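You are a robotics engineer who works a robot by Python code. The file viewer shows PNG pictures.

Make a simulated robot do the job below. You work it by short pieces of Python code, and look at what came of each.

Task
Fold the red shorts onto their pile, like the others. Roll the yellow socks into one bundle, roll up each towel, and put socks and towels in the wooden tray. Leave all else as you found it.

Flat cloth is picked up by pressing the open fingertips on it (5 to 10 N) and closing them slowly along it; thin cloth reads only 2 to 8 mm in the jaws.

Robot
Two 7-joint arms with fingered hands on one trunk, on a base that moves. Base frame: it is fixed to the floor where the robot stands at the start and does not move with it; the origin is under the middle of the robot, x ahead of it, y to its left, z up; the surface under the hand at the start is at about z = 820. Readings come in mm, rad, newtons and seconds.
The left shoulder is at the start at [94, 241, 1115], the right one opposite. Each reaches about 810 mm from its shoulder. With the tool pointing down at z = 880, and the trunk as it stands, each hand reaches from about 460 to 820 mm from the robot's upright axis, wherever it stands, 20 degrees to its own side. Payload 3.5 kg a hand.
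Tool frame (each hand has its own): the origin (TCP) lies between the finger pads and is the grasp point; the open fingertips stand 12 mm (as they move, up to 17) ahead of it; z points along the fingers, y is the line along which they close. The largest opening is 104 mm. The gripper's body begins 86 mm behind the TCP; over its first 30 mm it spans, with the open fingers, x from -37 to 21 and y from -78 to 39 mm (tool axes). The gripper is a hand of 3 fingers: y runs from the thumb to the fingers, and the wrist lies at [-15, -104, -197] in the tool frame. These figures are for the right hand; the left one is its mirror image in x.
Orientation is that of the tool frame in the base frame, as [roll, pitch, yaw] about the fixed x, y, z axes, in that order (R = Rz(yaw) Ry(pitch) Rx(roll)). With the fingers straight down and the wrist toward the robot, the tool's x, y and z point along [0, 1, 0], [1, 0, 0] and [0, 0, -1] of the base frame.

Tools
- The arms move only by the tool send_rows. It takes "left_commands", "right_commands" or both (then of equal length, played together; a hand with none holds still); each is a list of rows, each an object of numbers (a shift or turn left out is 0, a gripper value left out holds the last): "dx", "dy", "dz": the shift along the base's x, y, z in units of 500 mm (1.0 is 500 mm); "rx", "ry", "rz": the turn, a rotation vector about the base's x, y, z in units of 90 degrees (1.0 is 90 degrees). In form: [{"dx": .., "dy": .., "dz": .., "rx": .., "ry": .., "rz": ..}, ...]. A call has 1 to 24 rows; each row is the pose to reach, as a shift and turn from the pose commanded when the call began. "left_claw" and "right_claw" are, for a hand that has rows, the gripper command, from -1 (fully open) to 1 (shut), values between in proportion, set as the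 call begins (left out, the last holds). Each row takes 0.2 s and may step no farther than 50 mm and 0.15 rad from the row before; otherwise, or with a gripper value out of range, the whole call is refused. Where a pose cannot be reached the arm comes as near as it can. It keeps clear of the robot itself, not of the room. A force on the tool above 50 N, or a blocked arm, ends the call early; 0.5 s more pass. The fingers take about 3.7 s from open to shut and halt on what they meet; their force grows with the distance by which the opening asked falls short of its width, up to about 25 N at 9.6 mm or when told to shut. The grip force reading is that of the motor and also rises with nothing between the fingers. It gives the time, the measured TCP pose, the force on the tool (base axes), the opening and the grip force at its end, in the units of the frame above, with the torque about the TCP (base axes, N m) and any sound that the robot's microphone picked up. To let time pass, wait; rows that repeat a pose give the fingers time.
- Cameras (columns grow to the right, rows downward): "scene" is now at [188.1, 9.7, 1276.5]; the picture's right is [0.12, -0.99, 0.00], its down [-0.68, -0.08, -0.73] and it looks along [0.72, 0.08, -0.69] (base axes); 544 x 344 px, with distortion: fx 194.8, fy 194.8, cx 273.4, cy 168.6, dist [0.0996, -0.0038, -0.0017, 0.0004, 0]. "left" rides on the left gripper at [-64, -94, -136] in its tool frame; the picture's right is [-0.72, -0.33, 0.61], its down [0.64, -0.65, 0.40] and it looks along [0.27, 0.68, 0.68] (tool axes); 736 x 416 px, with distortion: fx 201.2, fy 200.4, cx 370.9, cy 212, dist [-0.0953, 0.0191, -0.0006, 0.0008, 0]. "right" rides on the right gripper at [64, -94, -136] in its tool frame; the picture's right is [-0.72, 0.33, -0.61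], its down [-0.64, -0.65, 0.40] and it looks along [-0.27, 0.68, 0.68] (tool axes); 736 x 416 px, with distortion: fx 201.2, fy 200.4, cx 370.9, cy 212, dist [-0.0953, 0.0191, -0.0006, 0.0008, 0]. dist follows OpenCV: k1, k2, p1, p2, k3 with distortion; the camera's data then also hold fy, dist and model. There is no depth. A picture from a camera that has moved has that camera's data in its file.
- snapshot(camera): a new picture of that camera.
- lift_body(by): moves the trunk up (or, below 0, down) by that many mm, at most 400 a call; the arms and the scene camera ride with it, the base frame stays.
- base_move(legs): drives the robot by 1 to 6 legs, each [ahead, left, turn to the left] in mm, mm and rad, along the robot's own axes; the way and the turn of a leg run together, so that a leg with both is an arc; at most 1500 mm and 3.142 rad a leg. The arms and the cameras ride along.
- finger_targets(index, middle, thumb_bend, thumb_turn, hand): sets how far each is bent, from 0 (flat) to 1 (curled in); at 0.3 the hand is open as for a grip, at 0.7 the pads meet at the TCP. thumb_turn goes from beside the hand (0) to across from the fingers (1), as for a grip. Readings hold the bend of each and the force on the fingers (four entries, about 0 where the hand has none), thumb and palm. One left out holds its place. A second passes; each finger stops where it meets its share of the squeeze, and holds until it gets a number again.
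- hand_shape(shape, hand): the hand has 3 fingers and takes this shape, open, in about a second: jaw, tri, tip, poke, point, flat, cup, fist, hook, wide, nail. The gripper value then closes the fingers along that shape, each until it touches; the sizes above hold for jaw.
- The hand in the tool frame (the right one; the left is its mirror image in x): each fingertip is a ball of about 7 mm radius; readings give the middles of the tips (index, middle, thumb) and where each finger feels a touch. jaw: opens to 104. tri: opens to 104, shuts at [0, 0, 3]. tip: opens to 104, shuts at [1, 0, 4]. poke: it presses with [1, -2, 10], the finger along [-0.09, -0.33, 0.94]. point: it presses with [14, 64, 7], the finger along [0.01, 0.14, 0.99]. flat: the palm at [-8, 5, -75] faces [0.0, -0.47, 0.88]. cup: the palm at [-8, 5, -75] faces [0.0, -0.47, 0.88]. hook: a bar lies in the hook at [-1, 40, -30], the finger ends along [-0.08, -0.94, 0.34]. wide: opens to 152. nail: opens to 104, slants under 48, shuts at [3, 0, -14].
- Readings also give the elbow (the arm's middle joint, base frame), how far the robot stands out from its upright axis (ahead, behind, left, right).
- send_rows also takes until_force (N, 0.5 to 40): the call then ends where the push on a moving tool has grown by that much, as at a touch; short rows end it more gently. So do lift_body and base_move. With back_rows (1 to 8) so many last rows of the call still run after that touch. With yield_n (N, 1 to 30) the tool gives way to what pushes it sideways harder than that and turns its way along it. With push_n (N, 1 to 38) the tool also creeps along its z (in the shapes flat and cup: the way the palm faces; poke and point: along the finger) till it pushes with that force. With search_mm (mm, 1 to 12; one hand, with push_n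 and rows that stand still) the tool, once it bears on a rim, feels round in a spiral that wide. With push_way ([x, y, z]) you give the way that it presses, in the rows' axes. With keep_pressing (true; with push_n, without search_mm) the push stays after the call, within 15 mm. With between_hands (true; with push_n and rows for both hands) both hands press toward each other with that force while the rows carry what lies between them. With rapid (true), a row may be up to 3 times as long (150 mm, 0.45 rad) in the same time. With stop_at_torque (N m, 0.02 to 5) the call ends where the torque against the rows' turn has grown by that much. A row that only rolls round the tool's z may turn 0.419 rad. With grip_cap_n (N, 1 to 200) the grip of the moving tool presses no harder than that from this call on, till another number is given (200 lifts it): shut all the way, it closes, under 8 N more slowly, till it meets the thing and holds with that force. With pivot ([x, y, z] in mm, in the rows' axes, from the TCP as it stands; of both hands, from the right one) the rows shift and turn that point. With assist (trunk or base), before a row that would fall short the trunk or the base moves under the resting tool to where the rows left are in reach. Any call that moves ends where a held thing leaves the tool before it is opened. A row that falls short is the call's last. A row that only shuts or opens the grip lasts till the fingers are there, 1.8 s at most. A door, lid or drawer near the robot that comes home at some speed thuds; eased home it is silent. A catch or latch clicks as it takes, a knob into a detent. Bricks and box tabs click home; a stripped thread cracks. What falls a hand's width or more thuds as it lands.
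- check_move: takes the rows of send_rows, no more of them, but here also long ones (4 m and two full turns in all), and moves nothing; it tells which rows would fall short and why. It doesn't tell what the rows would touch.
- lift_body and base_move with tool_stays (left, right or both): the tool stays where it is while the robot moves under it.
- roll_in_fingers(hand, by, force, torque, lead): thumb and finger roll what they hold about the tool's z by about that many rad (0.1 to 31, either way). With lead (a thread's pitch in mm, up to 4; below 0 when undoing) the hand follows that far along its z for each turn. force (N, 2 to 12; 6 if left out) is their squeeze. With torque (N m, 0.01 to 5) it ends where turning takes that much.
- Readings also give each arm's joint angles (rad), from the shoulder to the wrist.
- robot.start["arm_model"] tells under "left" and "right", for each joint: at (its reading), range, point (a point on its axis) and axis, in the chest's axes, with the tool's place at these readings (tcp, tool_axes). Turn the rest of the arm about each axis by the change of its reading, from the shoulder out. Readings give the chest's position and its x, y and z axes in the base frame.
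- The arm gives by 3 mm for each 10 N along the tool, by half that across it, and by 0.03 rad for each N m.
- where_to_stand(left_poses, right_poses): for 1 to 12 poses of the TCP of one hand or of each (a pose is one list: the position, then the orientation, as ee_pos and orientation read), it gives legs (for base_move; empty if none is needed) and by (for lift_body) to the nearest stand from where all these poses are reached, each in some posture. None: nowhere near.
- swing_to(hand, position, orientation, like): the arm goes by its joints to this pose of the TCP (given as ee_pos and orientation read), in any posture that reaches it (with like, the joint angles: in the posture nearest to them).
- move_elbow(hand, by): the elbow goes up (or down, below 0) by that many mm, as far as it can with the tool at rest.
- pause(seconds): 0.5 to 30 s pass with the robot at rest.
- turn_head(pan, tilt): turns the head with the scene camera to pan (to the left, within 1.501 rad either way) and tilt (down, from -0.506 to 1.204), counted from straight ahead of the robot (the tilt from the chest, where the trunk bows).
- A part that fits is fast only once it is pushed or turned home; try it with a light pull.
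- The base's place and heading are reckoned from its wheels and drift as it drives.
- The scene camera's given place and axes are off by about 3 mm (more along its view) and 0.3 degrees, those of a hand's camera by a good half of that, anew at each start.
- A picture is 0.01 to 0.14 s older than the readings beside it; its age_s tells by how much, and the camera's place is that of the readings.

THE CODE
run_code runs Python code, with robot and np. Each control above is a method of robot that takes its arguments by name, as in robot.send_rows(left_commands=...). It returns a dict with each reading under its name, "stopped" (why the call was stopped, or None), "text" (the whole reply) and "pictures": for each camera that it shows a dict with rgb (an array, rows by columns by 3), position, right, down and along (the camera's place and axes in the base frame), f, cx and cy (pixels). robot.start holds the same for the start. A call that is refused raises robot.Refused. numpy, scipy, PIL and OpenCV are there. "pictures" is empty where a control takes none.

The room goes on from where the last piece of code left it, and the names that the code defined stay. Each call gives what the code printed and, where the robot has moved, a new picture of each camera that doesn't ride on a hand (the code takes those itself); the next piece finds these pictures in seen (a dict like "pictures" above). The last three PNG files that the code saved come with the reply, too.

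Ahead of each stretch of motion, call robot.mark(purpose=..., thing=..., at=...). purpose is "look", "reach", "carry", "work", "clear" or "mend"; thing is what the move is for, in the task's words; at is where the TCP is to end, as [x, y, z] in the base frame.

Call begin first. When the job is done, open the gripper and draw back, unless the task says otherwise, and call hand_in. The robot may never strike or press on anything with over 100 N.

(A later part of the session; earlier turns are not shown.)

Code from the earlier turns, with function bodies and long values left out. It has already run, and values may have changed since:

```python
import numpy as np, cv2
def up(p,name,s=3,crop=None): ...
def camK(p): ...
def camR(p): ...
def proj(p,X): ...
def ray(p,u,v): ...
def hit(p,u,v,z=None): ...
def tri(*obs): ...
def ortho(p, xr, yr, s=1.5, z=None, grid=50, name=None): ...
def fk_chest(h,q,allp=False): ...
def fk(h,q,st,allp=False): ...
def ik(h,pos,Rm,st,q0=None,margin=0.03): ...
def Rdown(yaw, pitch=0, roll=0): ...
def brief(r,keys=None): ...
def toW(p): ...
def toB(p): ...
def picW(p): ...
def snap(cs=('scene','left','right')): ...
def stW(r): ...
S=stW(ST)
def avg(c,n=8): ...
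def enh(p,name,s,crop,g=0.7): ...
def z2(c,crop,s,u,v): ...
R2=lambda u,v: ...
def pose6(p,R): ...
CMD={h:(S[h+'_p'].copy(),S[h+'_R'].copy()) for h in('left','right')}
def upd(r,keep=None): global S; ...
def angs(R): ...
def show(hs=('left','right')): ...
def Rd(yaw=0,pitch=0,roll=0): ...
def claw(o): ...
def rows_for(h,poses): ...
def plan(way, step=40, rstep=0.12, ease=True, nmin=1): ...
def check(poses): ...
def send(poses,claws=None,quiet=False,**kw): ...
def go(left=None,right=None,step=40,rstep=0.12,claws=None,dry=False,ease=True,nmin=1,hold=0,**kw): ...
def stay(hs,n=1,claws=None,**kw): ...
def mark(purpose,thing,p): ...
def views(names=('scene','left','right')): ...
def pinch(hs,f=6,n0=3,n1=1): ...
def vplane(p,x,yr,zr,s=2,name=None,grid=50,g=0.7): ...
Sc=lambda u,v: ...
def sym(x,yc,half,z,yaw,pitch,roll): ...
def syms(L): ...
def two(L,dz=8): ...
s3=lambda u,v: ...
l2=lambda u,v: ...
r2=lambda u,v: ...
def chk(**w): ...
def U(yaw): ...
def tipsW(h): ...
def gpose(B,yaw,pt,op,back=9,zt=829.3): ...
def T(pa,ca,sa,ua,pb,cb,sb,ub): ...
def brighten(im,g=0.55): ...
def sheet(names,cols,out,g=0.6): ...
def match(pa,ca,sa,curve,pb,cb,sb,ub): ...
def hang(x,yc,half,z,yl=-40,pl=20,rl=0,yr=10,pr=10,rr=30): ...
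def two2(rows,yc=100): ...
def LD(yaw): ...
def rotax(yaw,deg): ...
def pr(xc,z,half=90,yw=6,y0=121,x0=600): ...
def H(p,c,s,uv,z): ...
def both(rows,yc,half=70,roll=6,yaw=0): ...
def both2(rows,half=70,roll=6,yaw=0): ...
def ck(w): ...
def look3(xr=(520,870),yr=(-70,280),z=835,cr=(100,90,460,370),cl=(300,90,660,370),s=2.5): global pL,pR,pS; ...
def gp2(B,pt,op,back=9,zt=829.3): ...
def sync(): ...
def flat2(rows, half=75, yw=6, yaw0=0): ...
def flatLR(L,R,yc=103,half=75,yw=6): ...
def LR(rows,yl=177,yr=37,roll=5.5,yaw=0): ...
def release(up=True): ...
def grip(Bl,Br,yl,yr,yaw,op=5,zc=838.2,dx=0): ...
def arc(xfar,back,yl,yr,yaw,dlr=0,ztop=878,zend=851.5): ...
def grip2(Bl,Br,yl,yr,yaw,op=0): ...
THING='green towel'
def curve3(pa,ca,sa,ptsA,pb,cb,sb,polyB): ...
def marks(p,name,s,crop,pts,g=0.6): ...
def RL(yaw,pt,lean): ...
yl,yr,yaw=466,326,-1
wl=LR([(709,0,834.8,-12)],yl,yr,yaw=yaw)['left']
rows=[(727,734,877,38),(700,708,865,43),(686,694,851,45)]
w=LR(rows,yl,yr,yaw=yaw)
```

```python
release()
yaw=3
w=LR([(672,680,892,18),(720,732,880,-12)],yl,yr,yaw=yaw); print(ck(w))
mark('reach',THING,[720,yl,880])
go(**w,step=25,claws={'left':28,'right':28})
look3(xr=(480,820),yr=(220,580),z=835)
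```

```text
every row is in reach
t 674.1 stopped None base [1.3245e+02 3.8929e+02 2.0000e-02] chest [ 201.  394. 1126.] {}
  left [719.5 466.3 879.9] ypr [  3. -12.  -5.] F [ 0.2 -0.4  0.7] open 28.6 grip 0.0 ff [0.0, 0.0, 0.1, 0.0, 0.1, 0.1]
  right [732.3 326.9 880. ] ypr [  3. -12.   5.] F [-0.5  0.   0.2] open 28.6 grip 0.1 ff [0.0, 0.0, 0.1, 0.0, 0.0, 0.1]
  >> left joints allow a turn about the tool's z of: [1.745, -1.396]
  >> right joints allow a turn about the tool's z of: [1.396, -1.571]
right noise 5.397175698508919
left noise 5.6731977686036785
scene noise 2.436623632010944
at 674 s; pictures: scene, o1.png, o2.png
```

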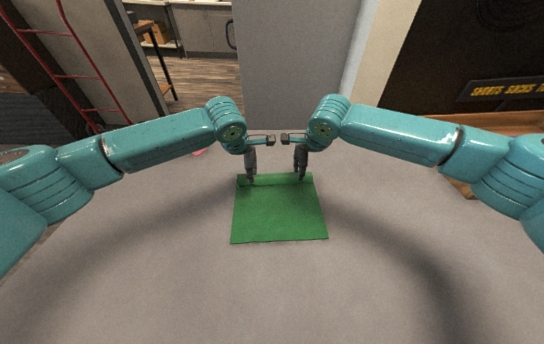

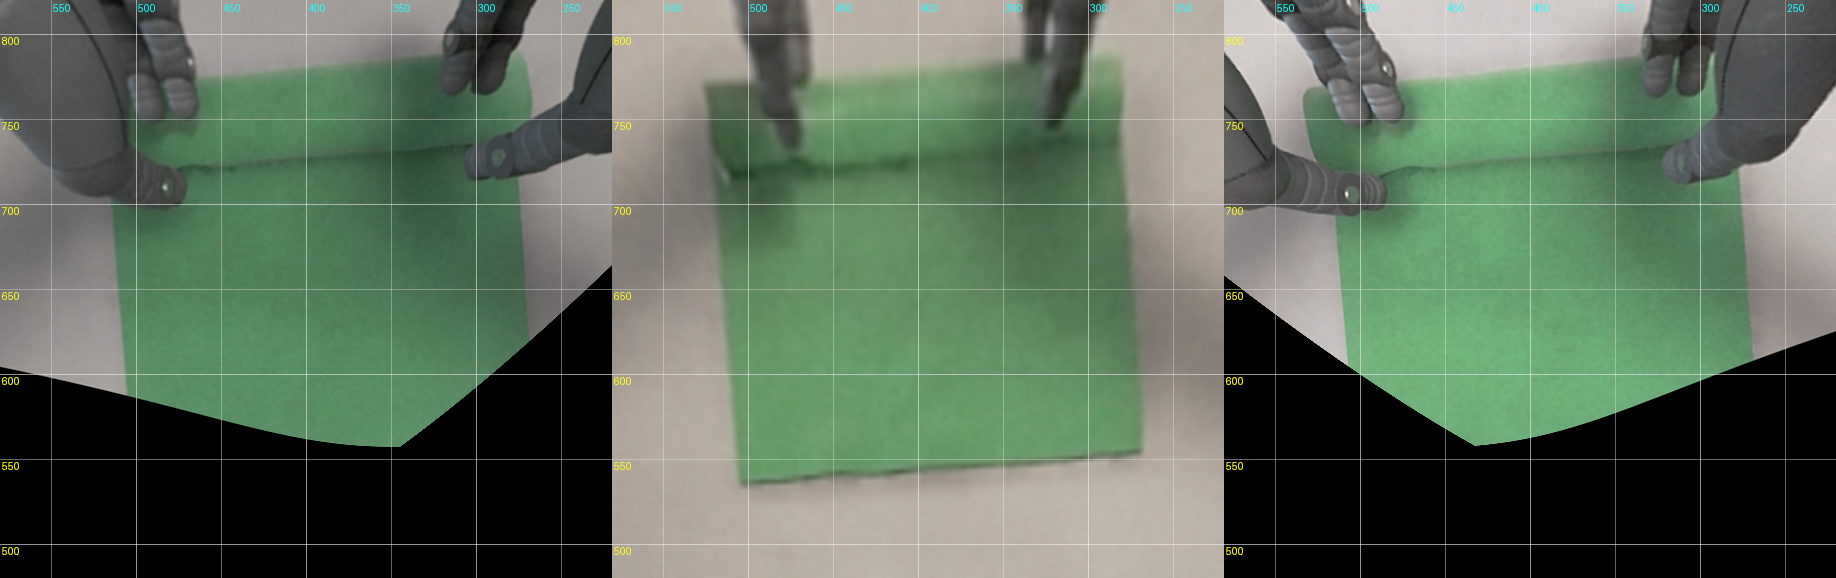

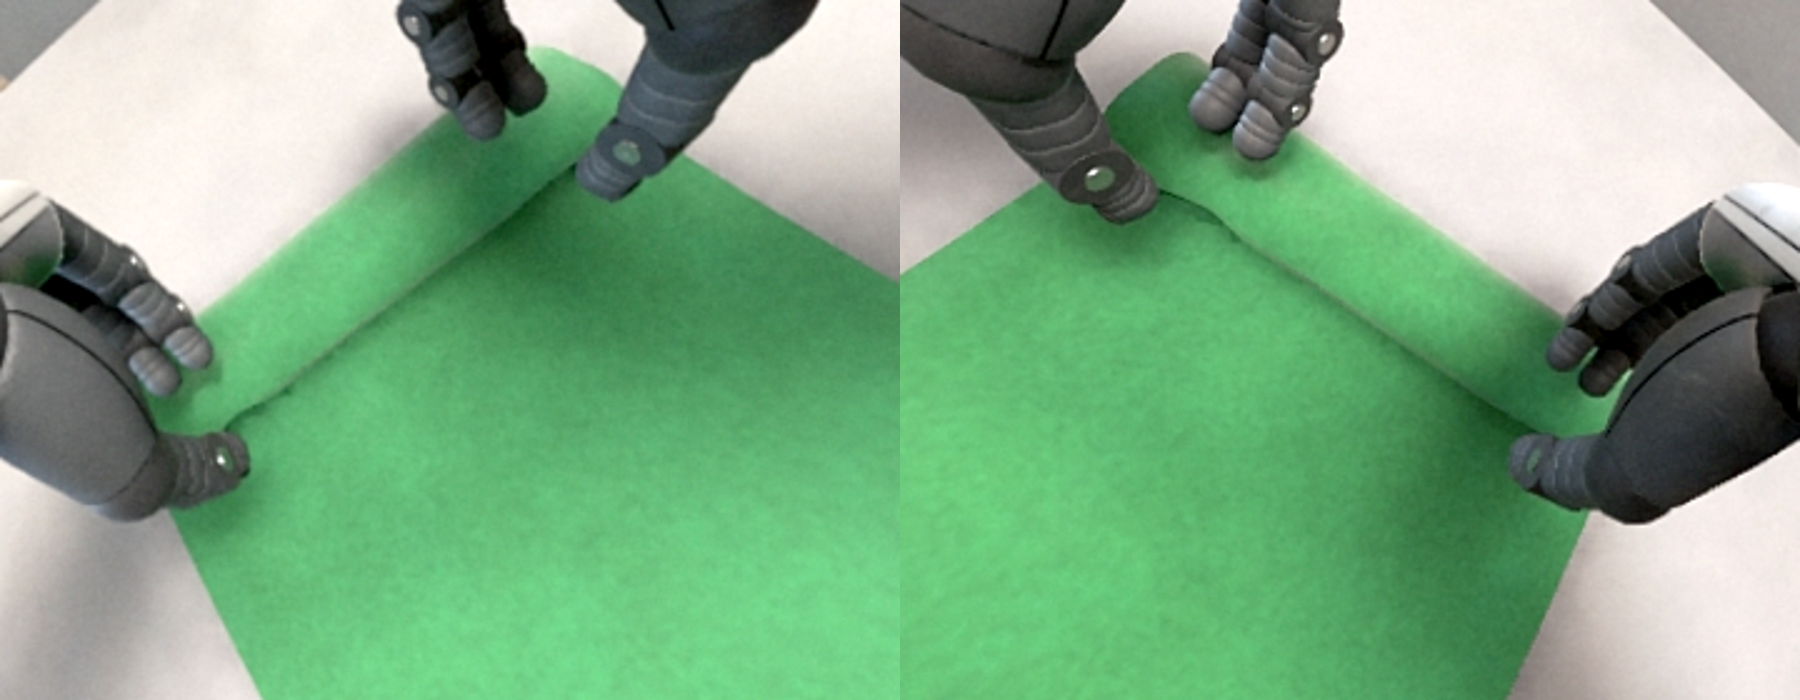

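```python
def bite_rows(B): return [(B-6,852,-8),(B-7,835.6,-6)],[(B-12.5,835.4,-17)]
def HR(h,rows,y,yaw):
    return [(np.array([x,y,z],float),Rd(yaw,pt,-5.5 if h=='left' else 5.5)) for x,z,pt in rows]
def bite(Bs,ys,yaw,op0=24,dz=0):
    sync()
    w1={h:HR(h,[(x,z+dz,p) for x,z,p in bite_rows(Bs[h])[0]],ys[h],yaw) for h in Bs}
    w2={h:HR(h,[(x,z+dz,p) for x,z,p in bite_rows(Bs[h])[1]],ys[h],yaw) for h in Bs}
    t=ck({h:w1[h]+w2[h] for h in Bs})
    if 'short' in t: print(t); return
    h0=list(Bs)[0]; mark('work',THING,w2[h0][-1][0])
    go(**w1,step=11,claws={h:op0 for h in Bs},quiet=True)
    print({h:(S[h+'_p'].round(1),S[h+'_F'].round(1)) for h in Bs})
    go(**w2,nmin=4,ease=False,hold=1,claws={h:0 for h in Bs})
    for h in Bs: print(h,S[h+'_fingertips'])
ys=dict(left=471,right=331); yaw=4.5
bite(dict(left=773,right=786),ys,yaw)
look3(xr=(520,860),yr=(220,580),z=835)
```

```text
{'left': (array([766.2, 470.6, 837.4]), array([ 0.9, -0.4,  3.1])), 'right': (array([779.1, 330.6, 837.2]), array([-0.2, -0.5,  4.1]))}
t 677.5 stopped None base [1.3245e+02 3.8929e+02 2.0000e-02] chest [ 201.  394. 1126.] {}
  left [760.7 470.7 835.9] ypr [  5. -17.  -6.] F [ 0.8 -0.9  2.7] open 0.0 grip 21.3 ff [0.1, 0.0, 0.1, 0.1, 0.1, 0.0]
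  right [773.5 330.3 835.5] ypr [  4. -17.   6.] F [-0.   0.6  1. ] open 0.0 grip 24.5 ff [0.0, 0.0, 0.0, 0.0, 0.0, 0.0]
  >> left joints allow a turn about the tool's z of: [1.222, -0.873]
  >> right joints allow a turn about the tool's z of: [0.873, -0.873]
left [[-6.5, 2.7, 4.5], [12.5, 2.8, 5.4], [0.2, -15.3, 5.2]]
right [[5.9, 1.7, 3.1], [-11.0, 1.6, 4.5], [-0.1, -13.7, 4.7]]
right noise 9.18227424749164
left noise 1.8798185792920847
scene noise 2.4343383065435478
at 678 s; pictures: scene, o1.png, o2.png
```

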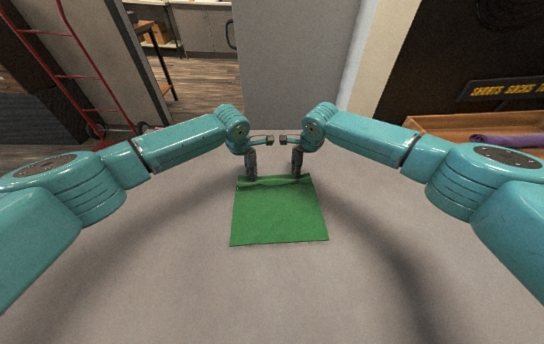

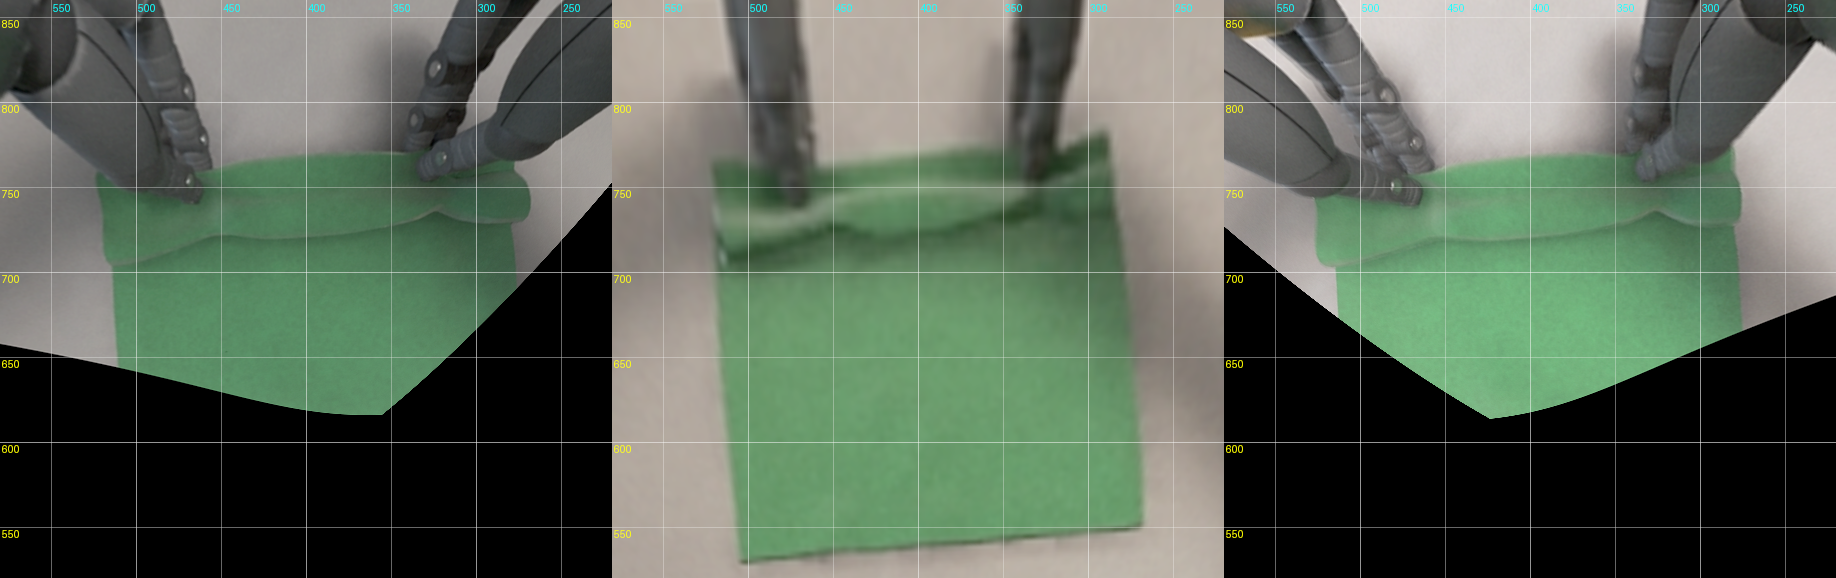

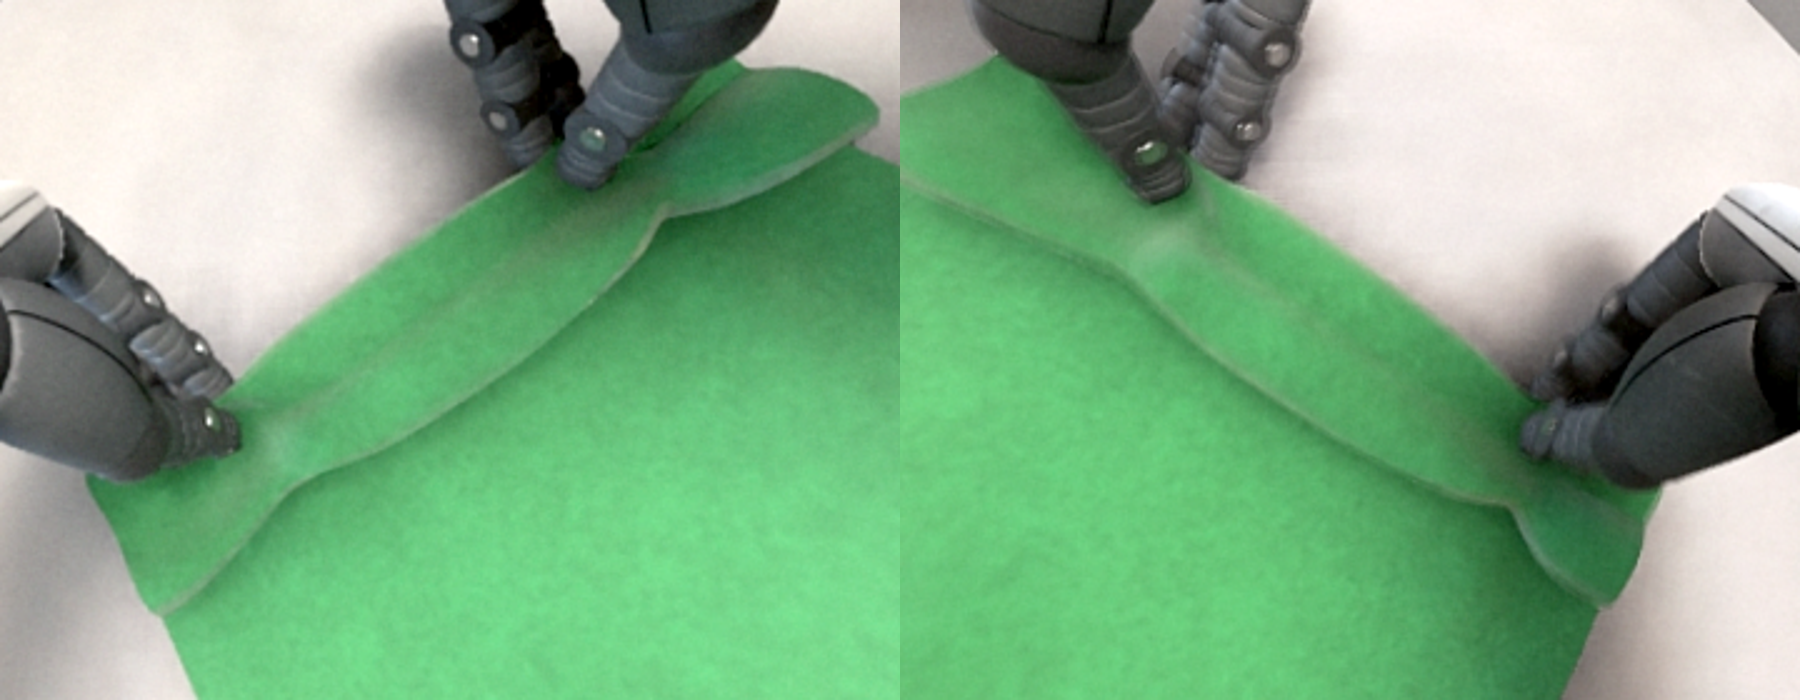

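```python
def flip(xl,xr,ys,yaw,back=68,ztop=877,zend=848,pend=42):
    sync()
    x0={h:CMD[h][0][0] for h in ys}; xf=dict(left=xl,right=xr); w={}
    for h in ys:
        a,b=x0[h],xf[h]
        rows=[(a+2,856,-10),((a+b)/2+3,ztop,8),(b,ztop-1,26),(b-0.4*back,ztop-1,36),(b-0.8*back,(ztop+zend)/2,pend-1),(b-back,zend,pend)]
        w[h]=[(p+[0,np.tan(np.radians(yaw))*(p[0]-a),0],R) for p,R in HR(h,rows,ys[h],yaw)]
    t=ck(w)
    if 'short' in t: print(t); return
    mark('work',THING,w['left'][-1][0])
    go(**w,step=15,rstep=0.12)
    for h in ys: print(h,S[h+'_fingertips'])
flip(765,776,ys,4.5)
look3(xr=(520,860),yr=(220,580),z=835)
```

```text
t 681.2 stopped None base [1.3245e+02 3.8929e+02 2.0000e-02] chest [ 201.  394. 1125.] {}
  left [697.  466.2 847.9] ypr [ 4. 42. -5.] F [ 0.1 -1.1 -2. ] open 0.0 grip 24.7 ff [0.0, 0.1, 0.1, 0.1, 0.2, 0.1]
  right [708.3 326.  847.7] ypr [ 5. 42.  5.] F [ 1.9 -0.8  1.7] open 0.0 grip 25.0 ff [0.0, 0.0, 0.1, 0.1, 0.0, 0.0]
  >> left joints allow a turn about the tool's z of: [2.094, -1.745]
  >> right joints allow a turn about the tool's z of: [2.094, -5.934]
left [[-7.2, 4.5, 5.4], [7.6, 4.2, 4.1], [-0.7, -9.7, 3.7]]
right [[6.8, 3.0, 4.0], [-8.5, 2.6, 5.4], [1.0, -9.8, 3.4]]
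right noise 3.5379716241638794
left noise 1.7953279595178373
scene noise 2.4398067002963977
at 681 s; pictures: scene, o1.png, o2.png
```

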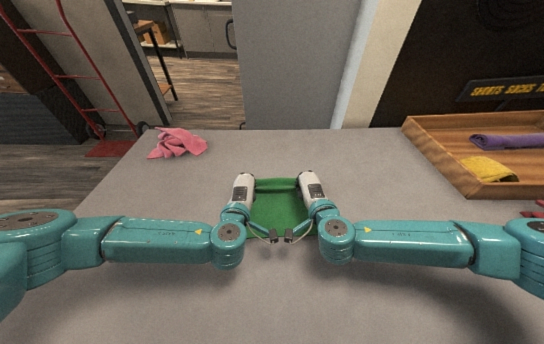

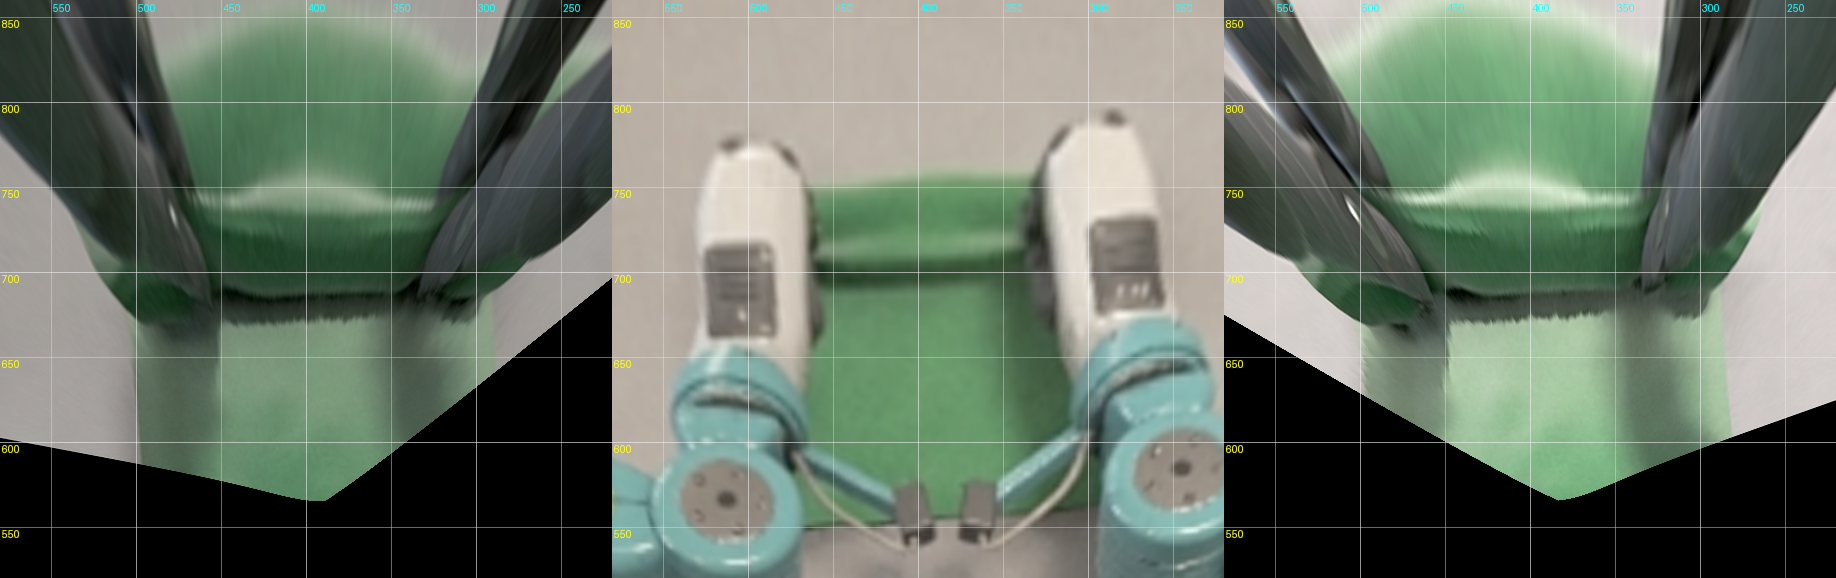

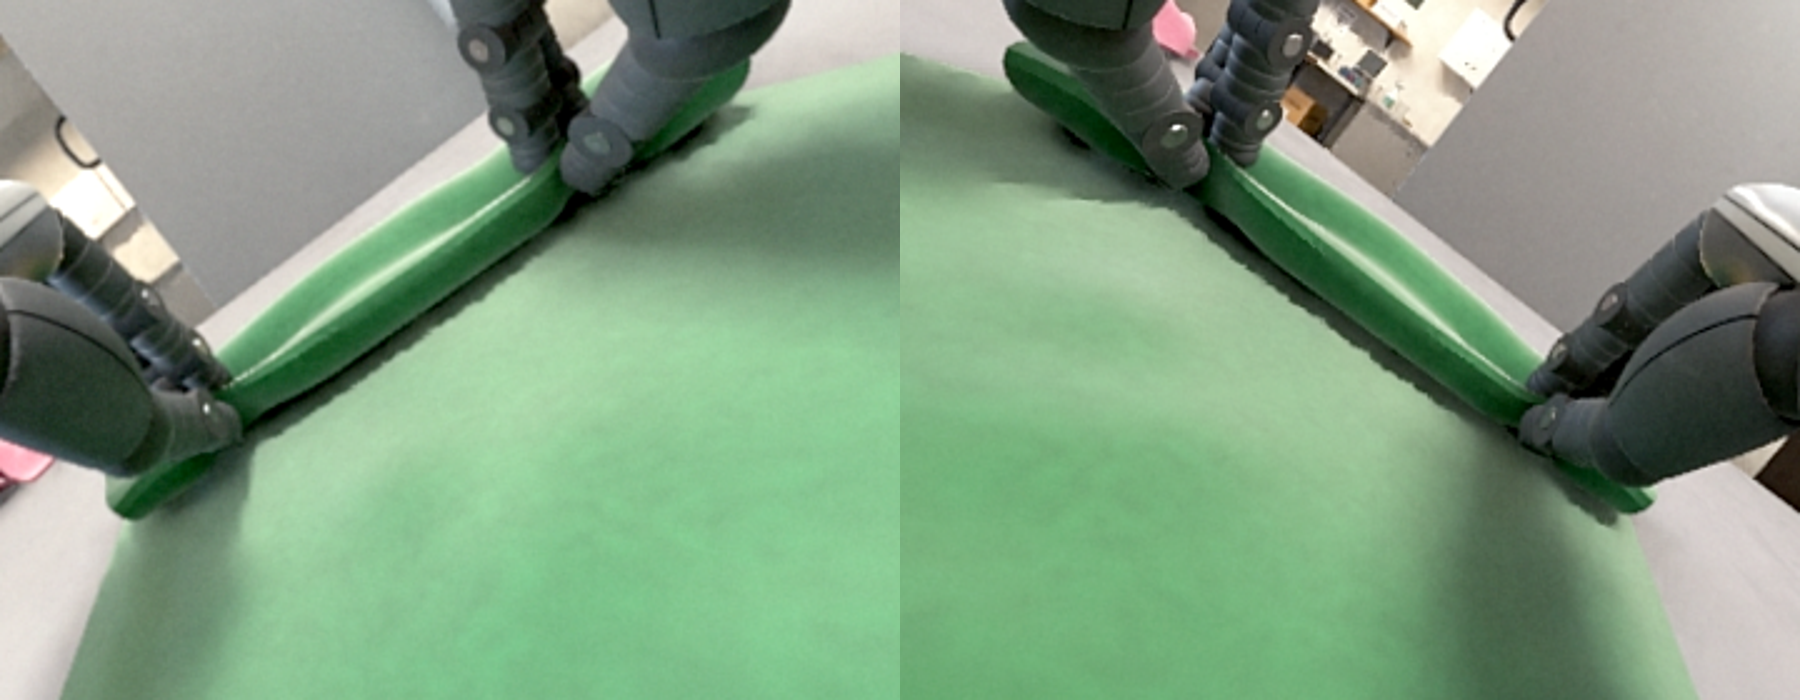

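```python
def regrip_out(h,B,y,yaw,zh=880,op=26):
    sync()
    p,R=CMD[h]
    w2=[(p+[-16,0,8],R),(p+[-28,0,20],rotax(0,5)@R)]+HR(h,[(p[0]-14,892,18),(B-6,zh,-8)],y,yaw)
    t=ck({h:[(p+[-1,0,4],R)]+w2})
    if 'short' in t: print(t); return
    mark('clear',THING,p+[-28,0,20])
    go(**{h:[(p+[-1,0,4],R)]},claws={h:20},hold=1,quiet=True)
    go(**{h:w2[:2]},step=16,quiet=True,ease=False)
    mark('reach',THING,w2[-1][0])
    go(**{h:w2[2:]},step=25,claws={h:op})
regrip_out('right',752,330,4.5)
look3(xr=(520,860),yr=(220,580),z=835)
```

```text
t 685.5 stopped None base [1.3245e+02 3.8929e+02 2.0000e-02] chest [ 201.  394. 1126.] {}
  right [745.6 330.  879.7] ypr [ 4. -8.  6.] F [-0.4 -0.1 -0.1] open 25.7 grip 0.0 ff [0.0, 0.0, 0.1, 0.0, 0.1, 0.0]
  >> right joints allow a turn about the tool's z of: [1.396, -1.571]
right noise 2.8049106831800446
left noise 4.15962496516165
scene noise 2.459204357615139
at 687 s; pictures: scene, o1.png, o2.png
```

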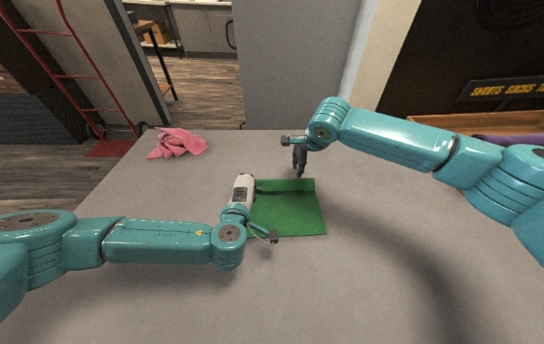

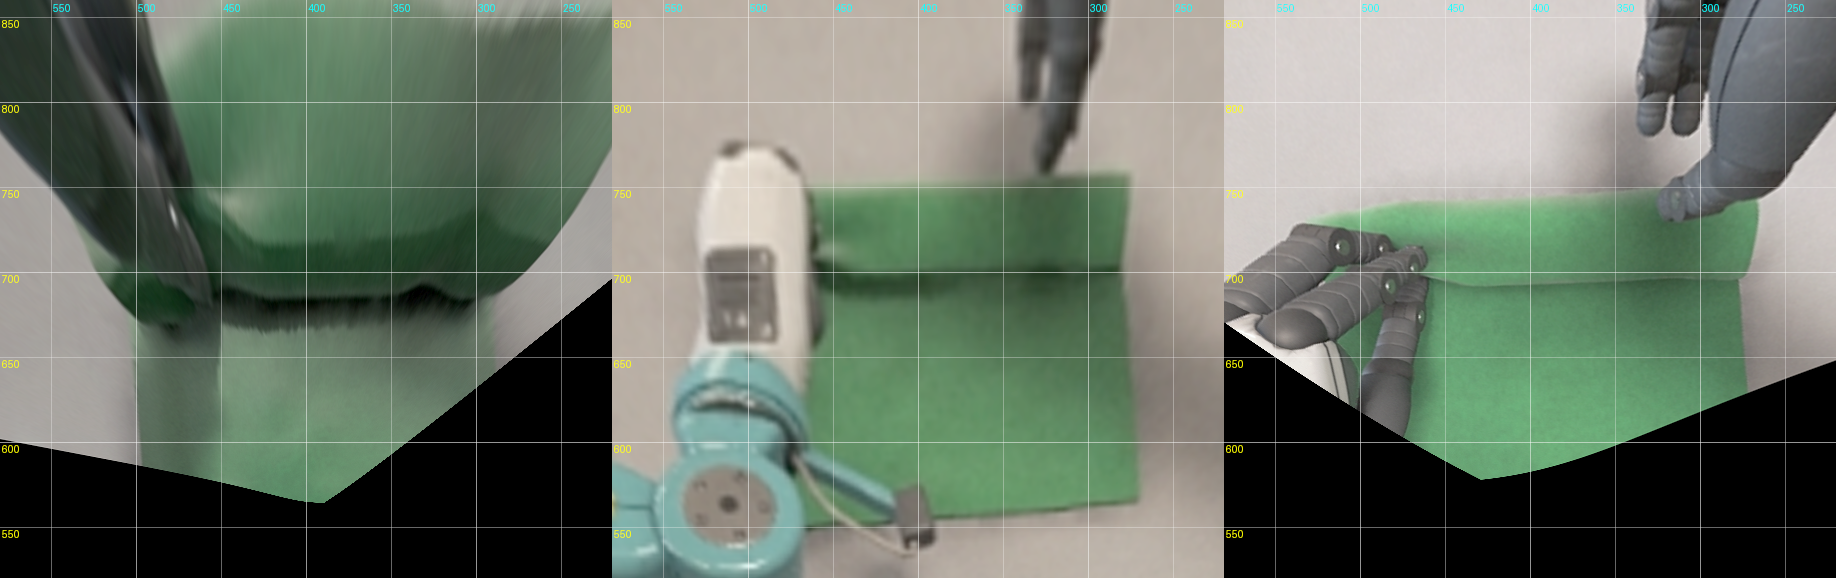

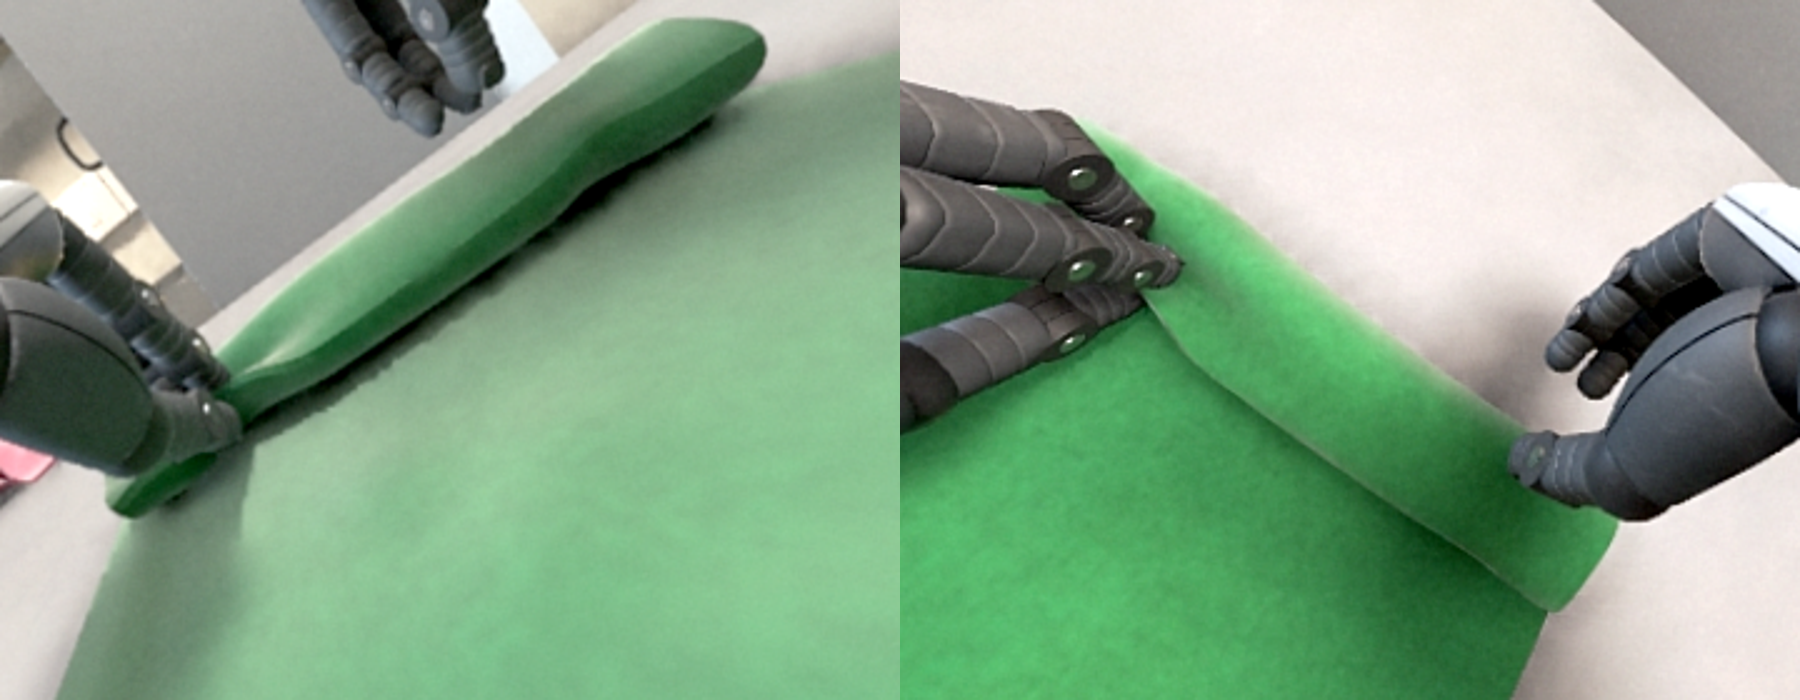

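```python
bite(dict(right=748),dict(right=329),3,op0=26,dz=0.8)
look3(xr=(520,860),yr=(220,580),z=835)
```

```text
{'right': (array([741.2, 328.6, 838.7]), array([-1.1,  0.1,  5.2]))}
t 692.6 stopped None base [1.3245e+02 3.8929e+02 2.0000e-02] chest [ 201.  394. 1125.] {}
  right [736.2 328.5 837.7] ypr [  3. -17.   6.] F [0.9 0.3 2.4] open 1.5 grip 12.9 ff [0.0, 0.0, 0.1, 0.0, 0.0, 0.0]
  >> right joints allow a turn about the tool's z of: [1.222, -1.396]
right [[7.4, 2.5, 4.5], [-11.2, 2.4, 3.8], [-1.0, -21.8, 4.2]]
right noise 12.278311602912487
left noise 3.8859414193143813
scene noise 2.553549290355677
at 694 s; pictures: scene, o1.png, o2.png
```

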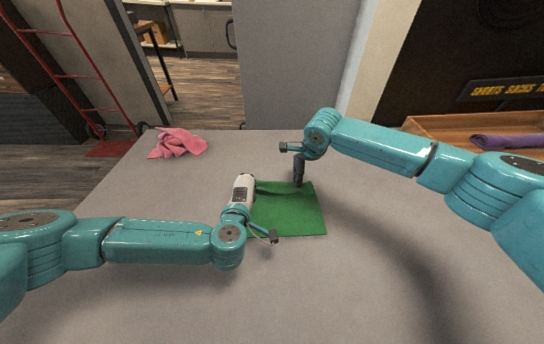

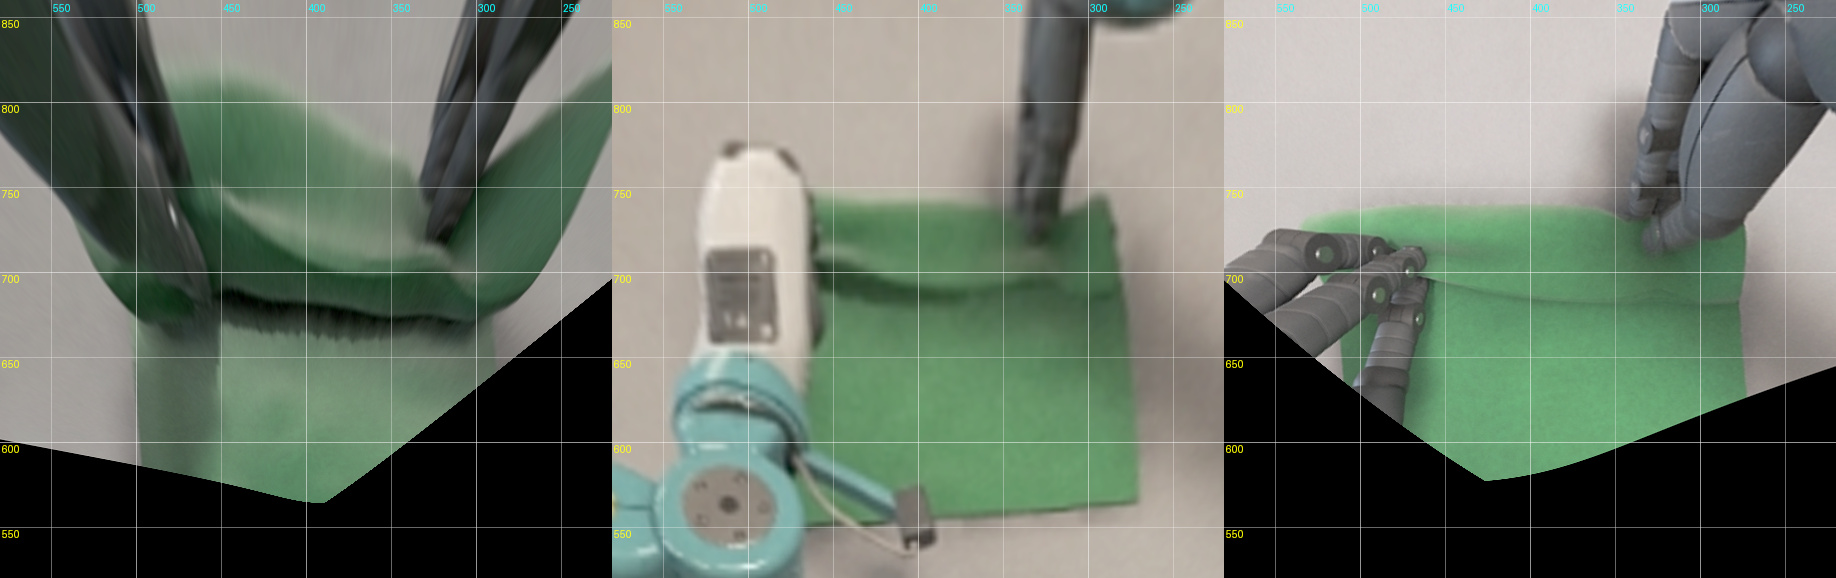

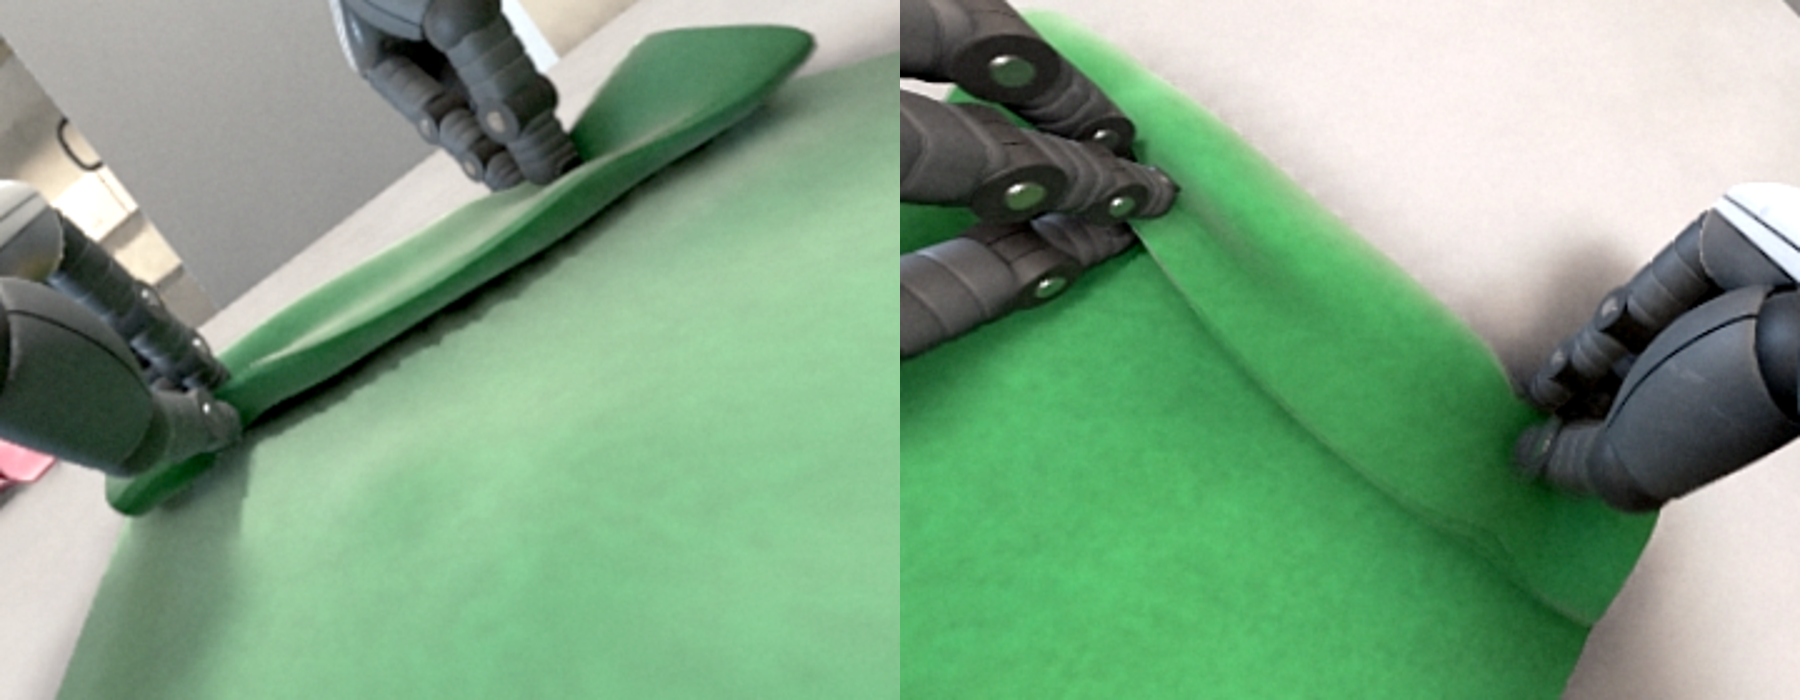

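```python
regrip_out('left',742,469,3)
look3(xr=(520,860),yr=(220,580),z=835)
show()
```

```text
t 701.1 stopped None base [1.3245e+02 3.8929e+02 2.0000e-02] chest [ 201.  394. 1126.] {}
  left [736.5 469.6 879.6] ypr [ 3. -8. -5.] F [ 0.2 -0.4  1.2] open 24.6 grip 0.1 ff [0.1, 0.0, 0.0, 0.0, 0.0, 0.1]
  >> left joints allow a turn about the tool's z of: [1.745, -1.396]
right noise 6.548437282260312
left noise 6.612004206730769
scene noise 2.4487716598267215
t 701.1 stopped None base [1.3245e+02 3.8929e+02 2.0000e-02] chest [ 201.  394. 1126.] {}
  left [736.5 469.6 879.6] ypr [ 3. -8. -5.] F [ 0.2 -0.4  1.2] open 24.6 grip 0.1 ff [0.1, 0.0, 0.0, 0.0, 0.0, 0.1]
  right [735.7 329.3 838.6] ypr [  3. -17.   6.] F [-1.   0.3  4.9] open 0.0 grip 25.2 ff [0.0, 0.0, 0.0, 0.0, 0.0, 0.0]
  >> left joints allow a turn about the tool's z of: [1.745, -1.396]
at 701 s; pictures: scene, o1.png, o2.png
```

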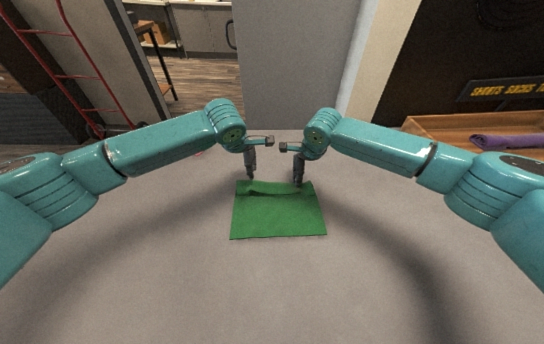

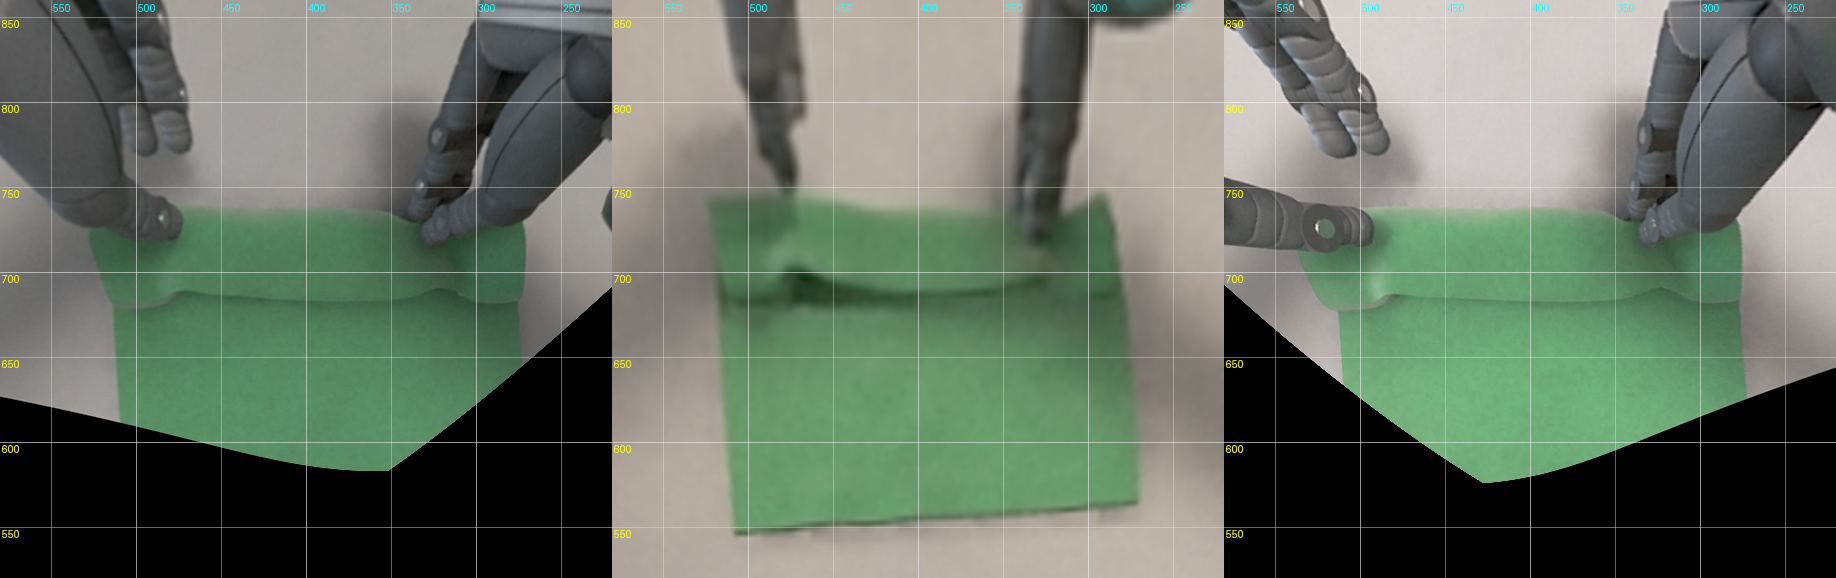

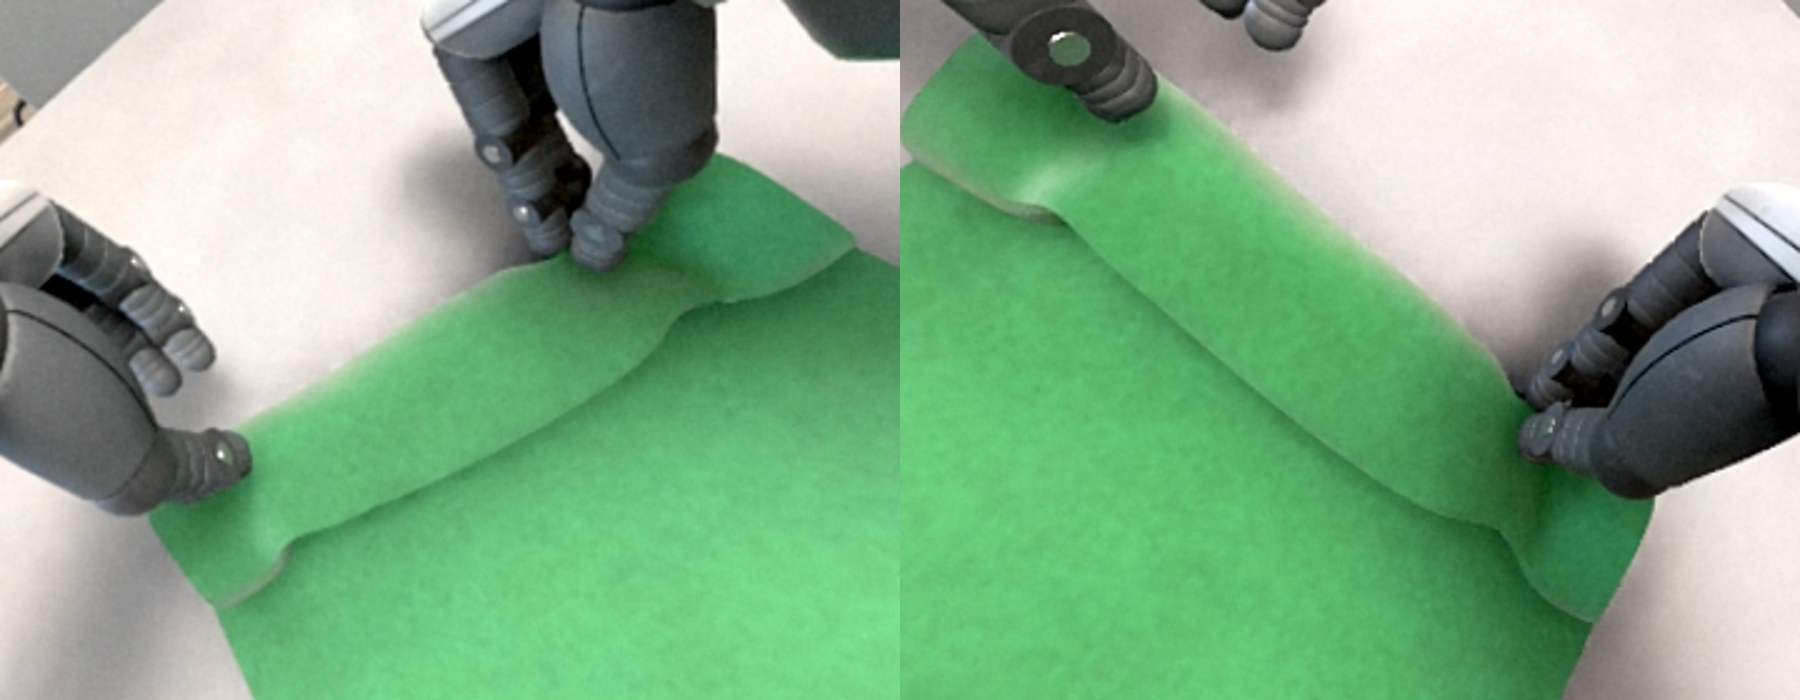

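```python
bite(dict(left=738),dict(left=469),3,op0=25,dz=0.5)
look3(xr=(520,860),yr=(220,580),z=835)
```

```text
{'left': (array([730.7, 468.6, 838.8]), array([ 0.1, -0.3,  5.2]))}
t 703.9 stopped None base [1.3245e+02 3.8929e+02 2.0000e-02] chest [ 201.  394. 1125.] {}
  left [725.9 469.  837.3] ypr [  3. -17.  -5.] F [ 1.6 -0.3  3.6] open 3.5 grip 0.2 ff [0.0, 0.1, 0.2, 0.0, 0.0, 0.1]
  >> left joints allow a turn about the tool's z of: [1.396, -1.222]
left [[-7.1, 1.5, 4.1], [11.3, 5.2, 3.8], [0.9, -18.7, 3.6]]
right noise 6.079703612736901
left noise 5.118758491847826
scene noise 2.443939167236662
at 705 s; pictures: scene, o1.png, o2.png
```

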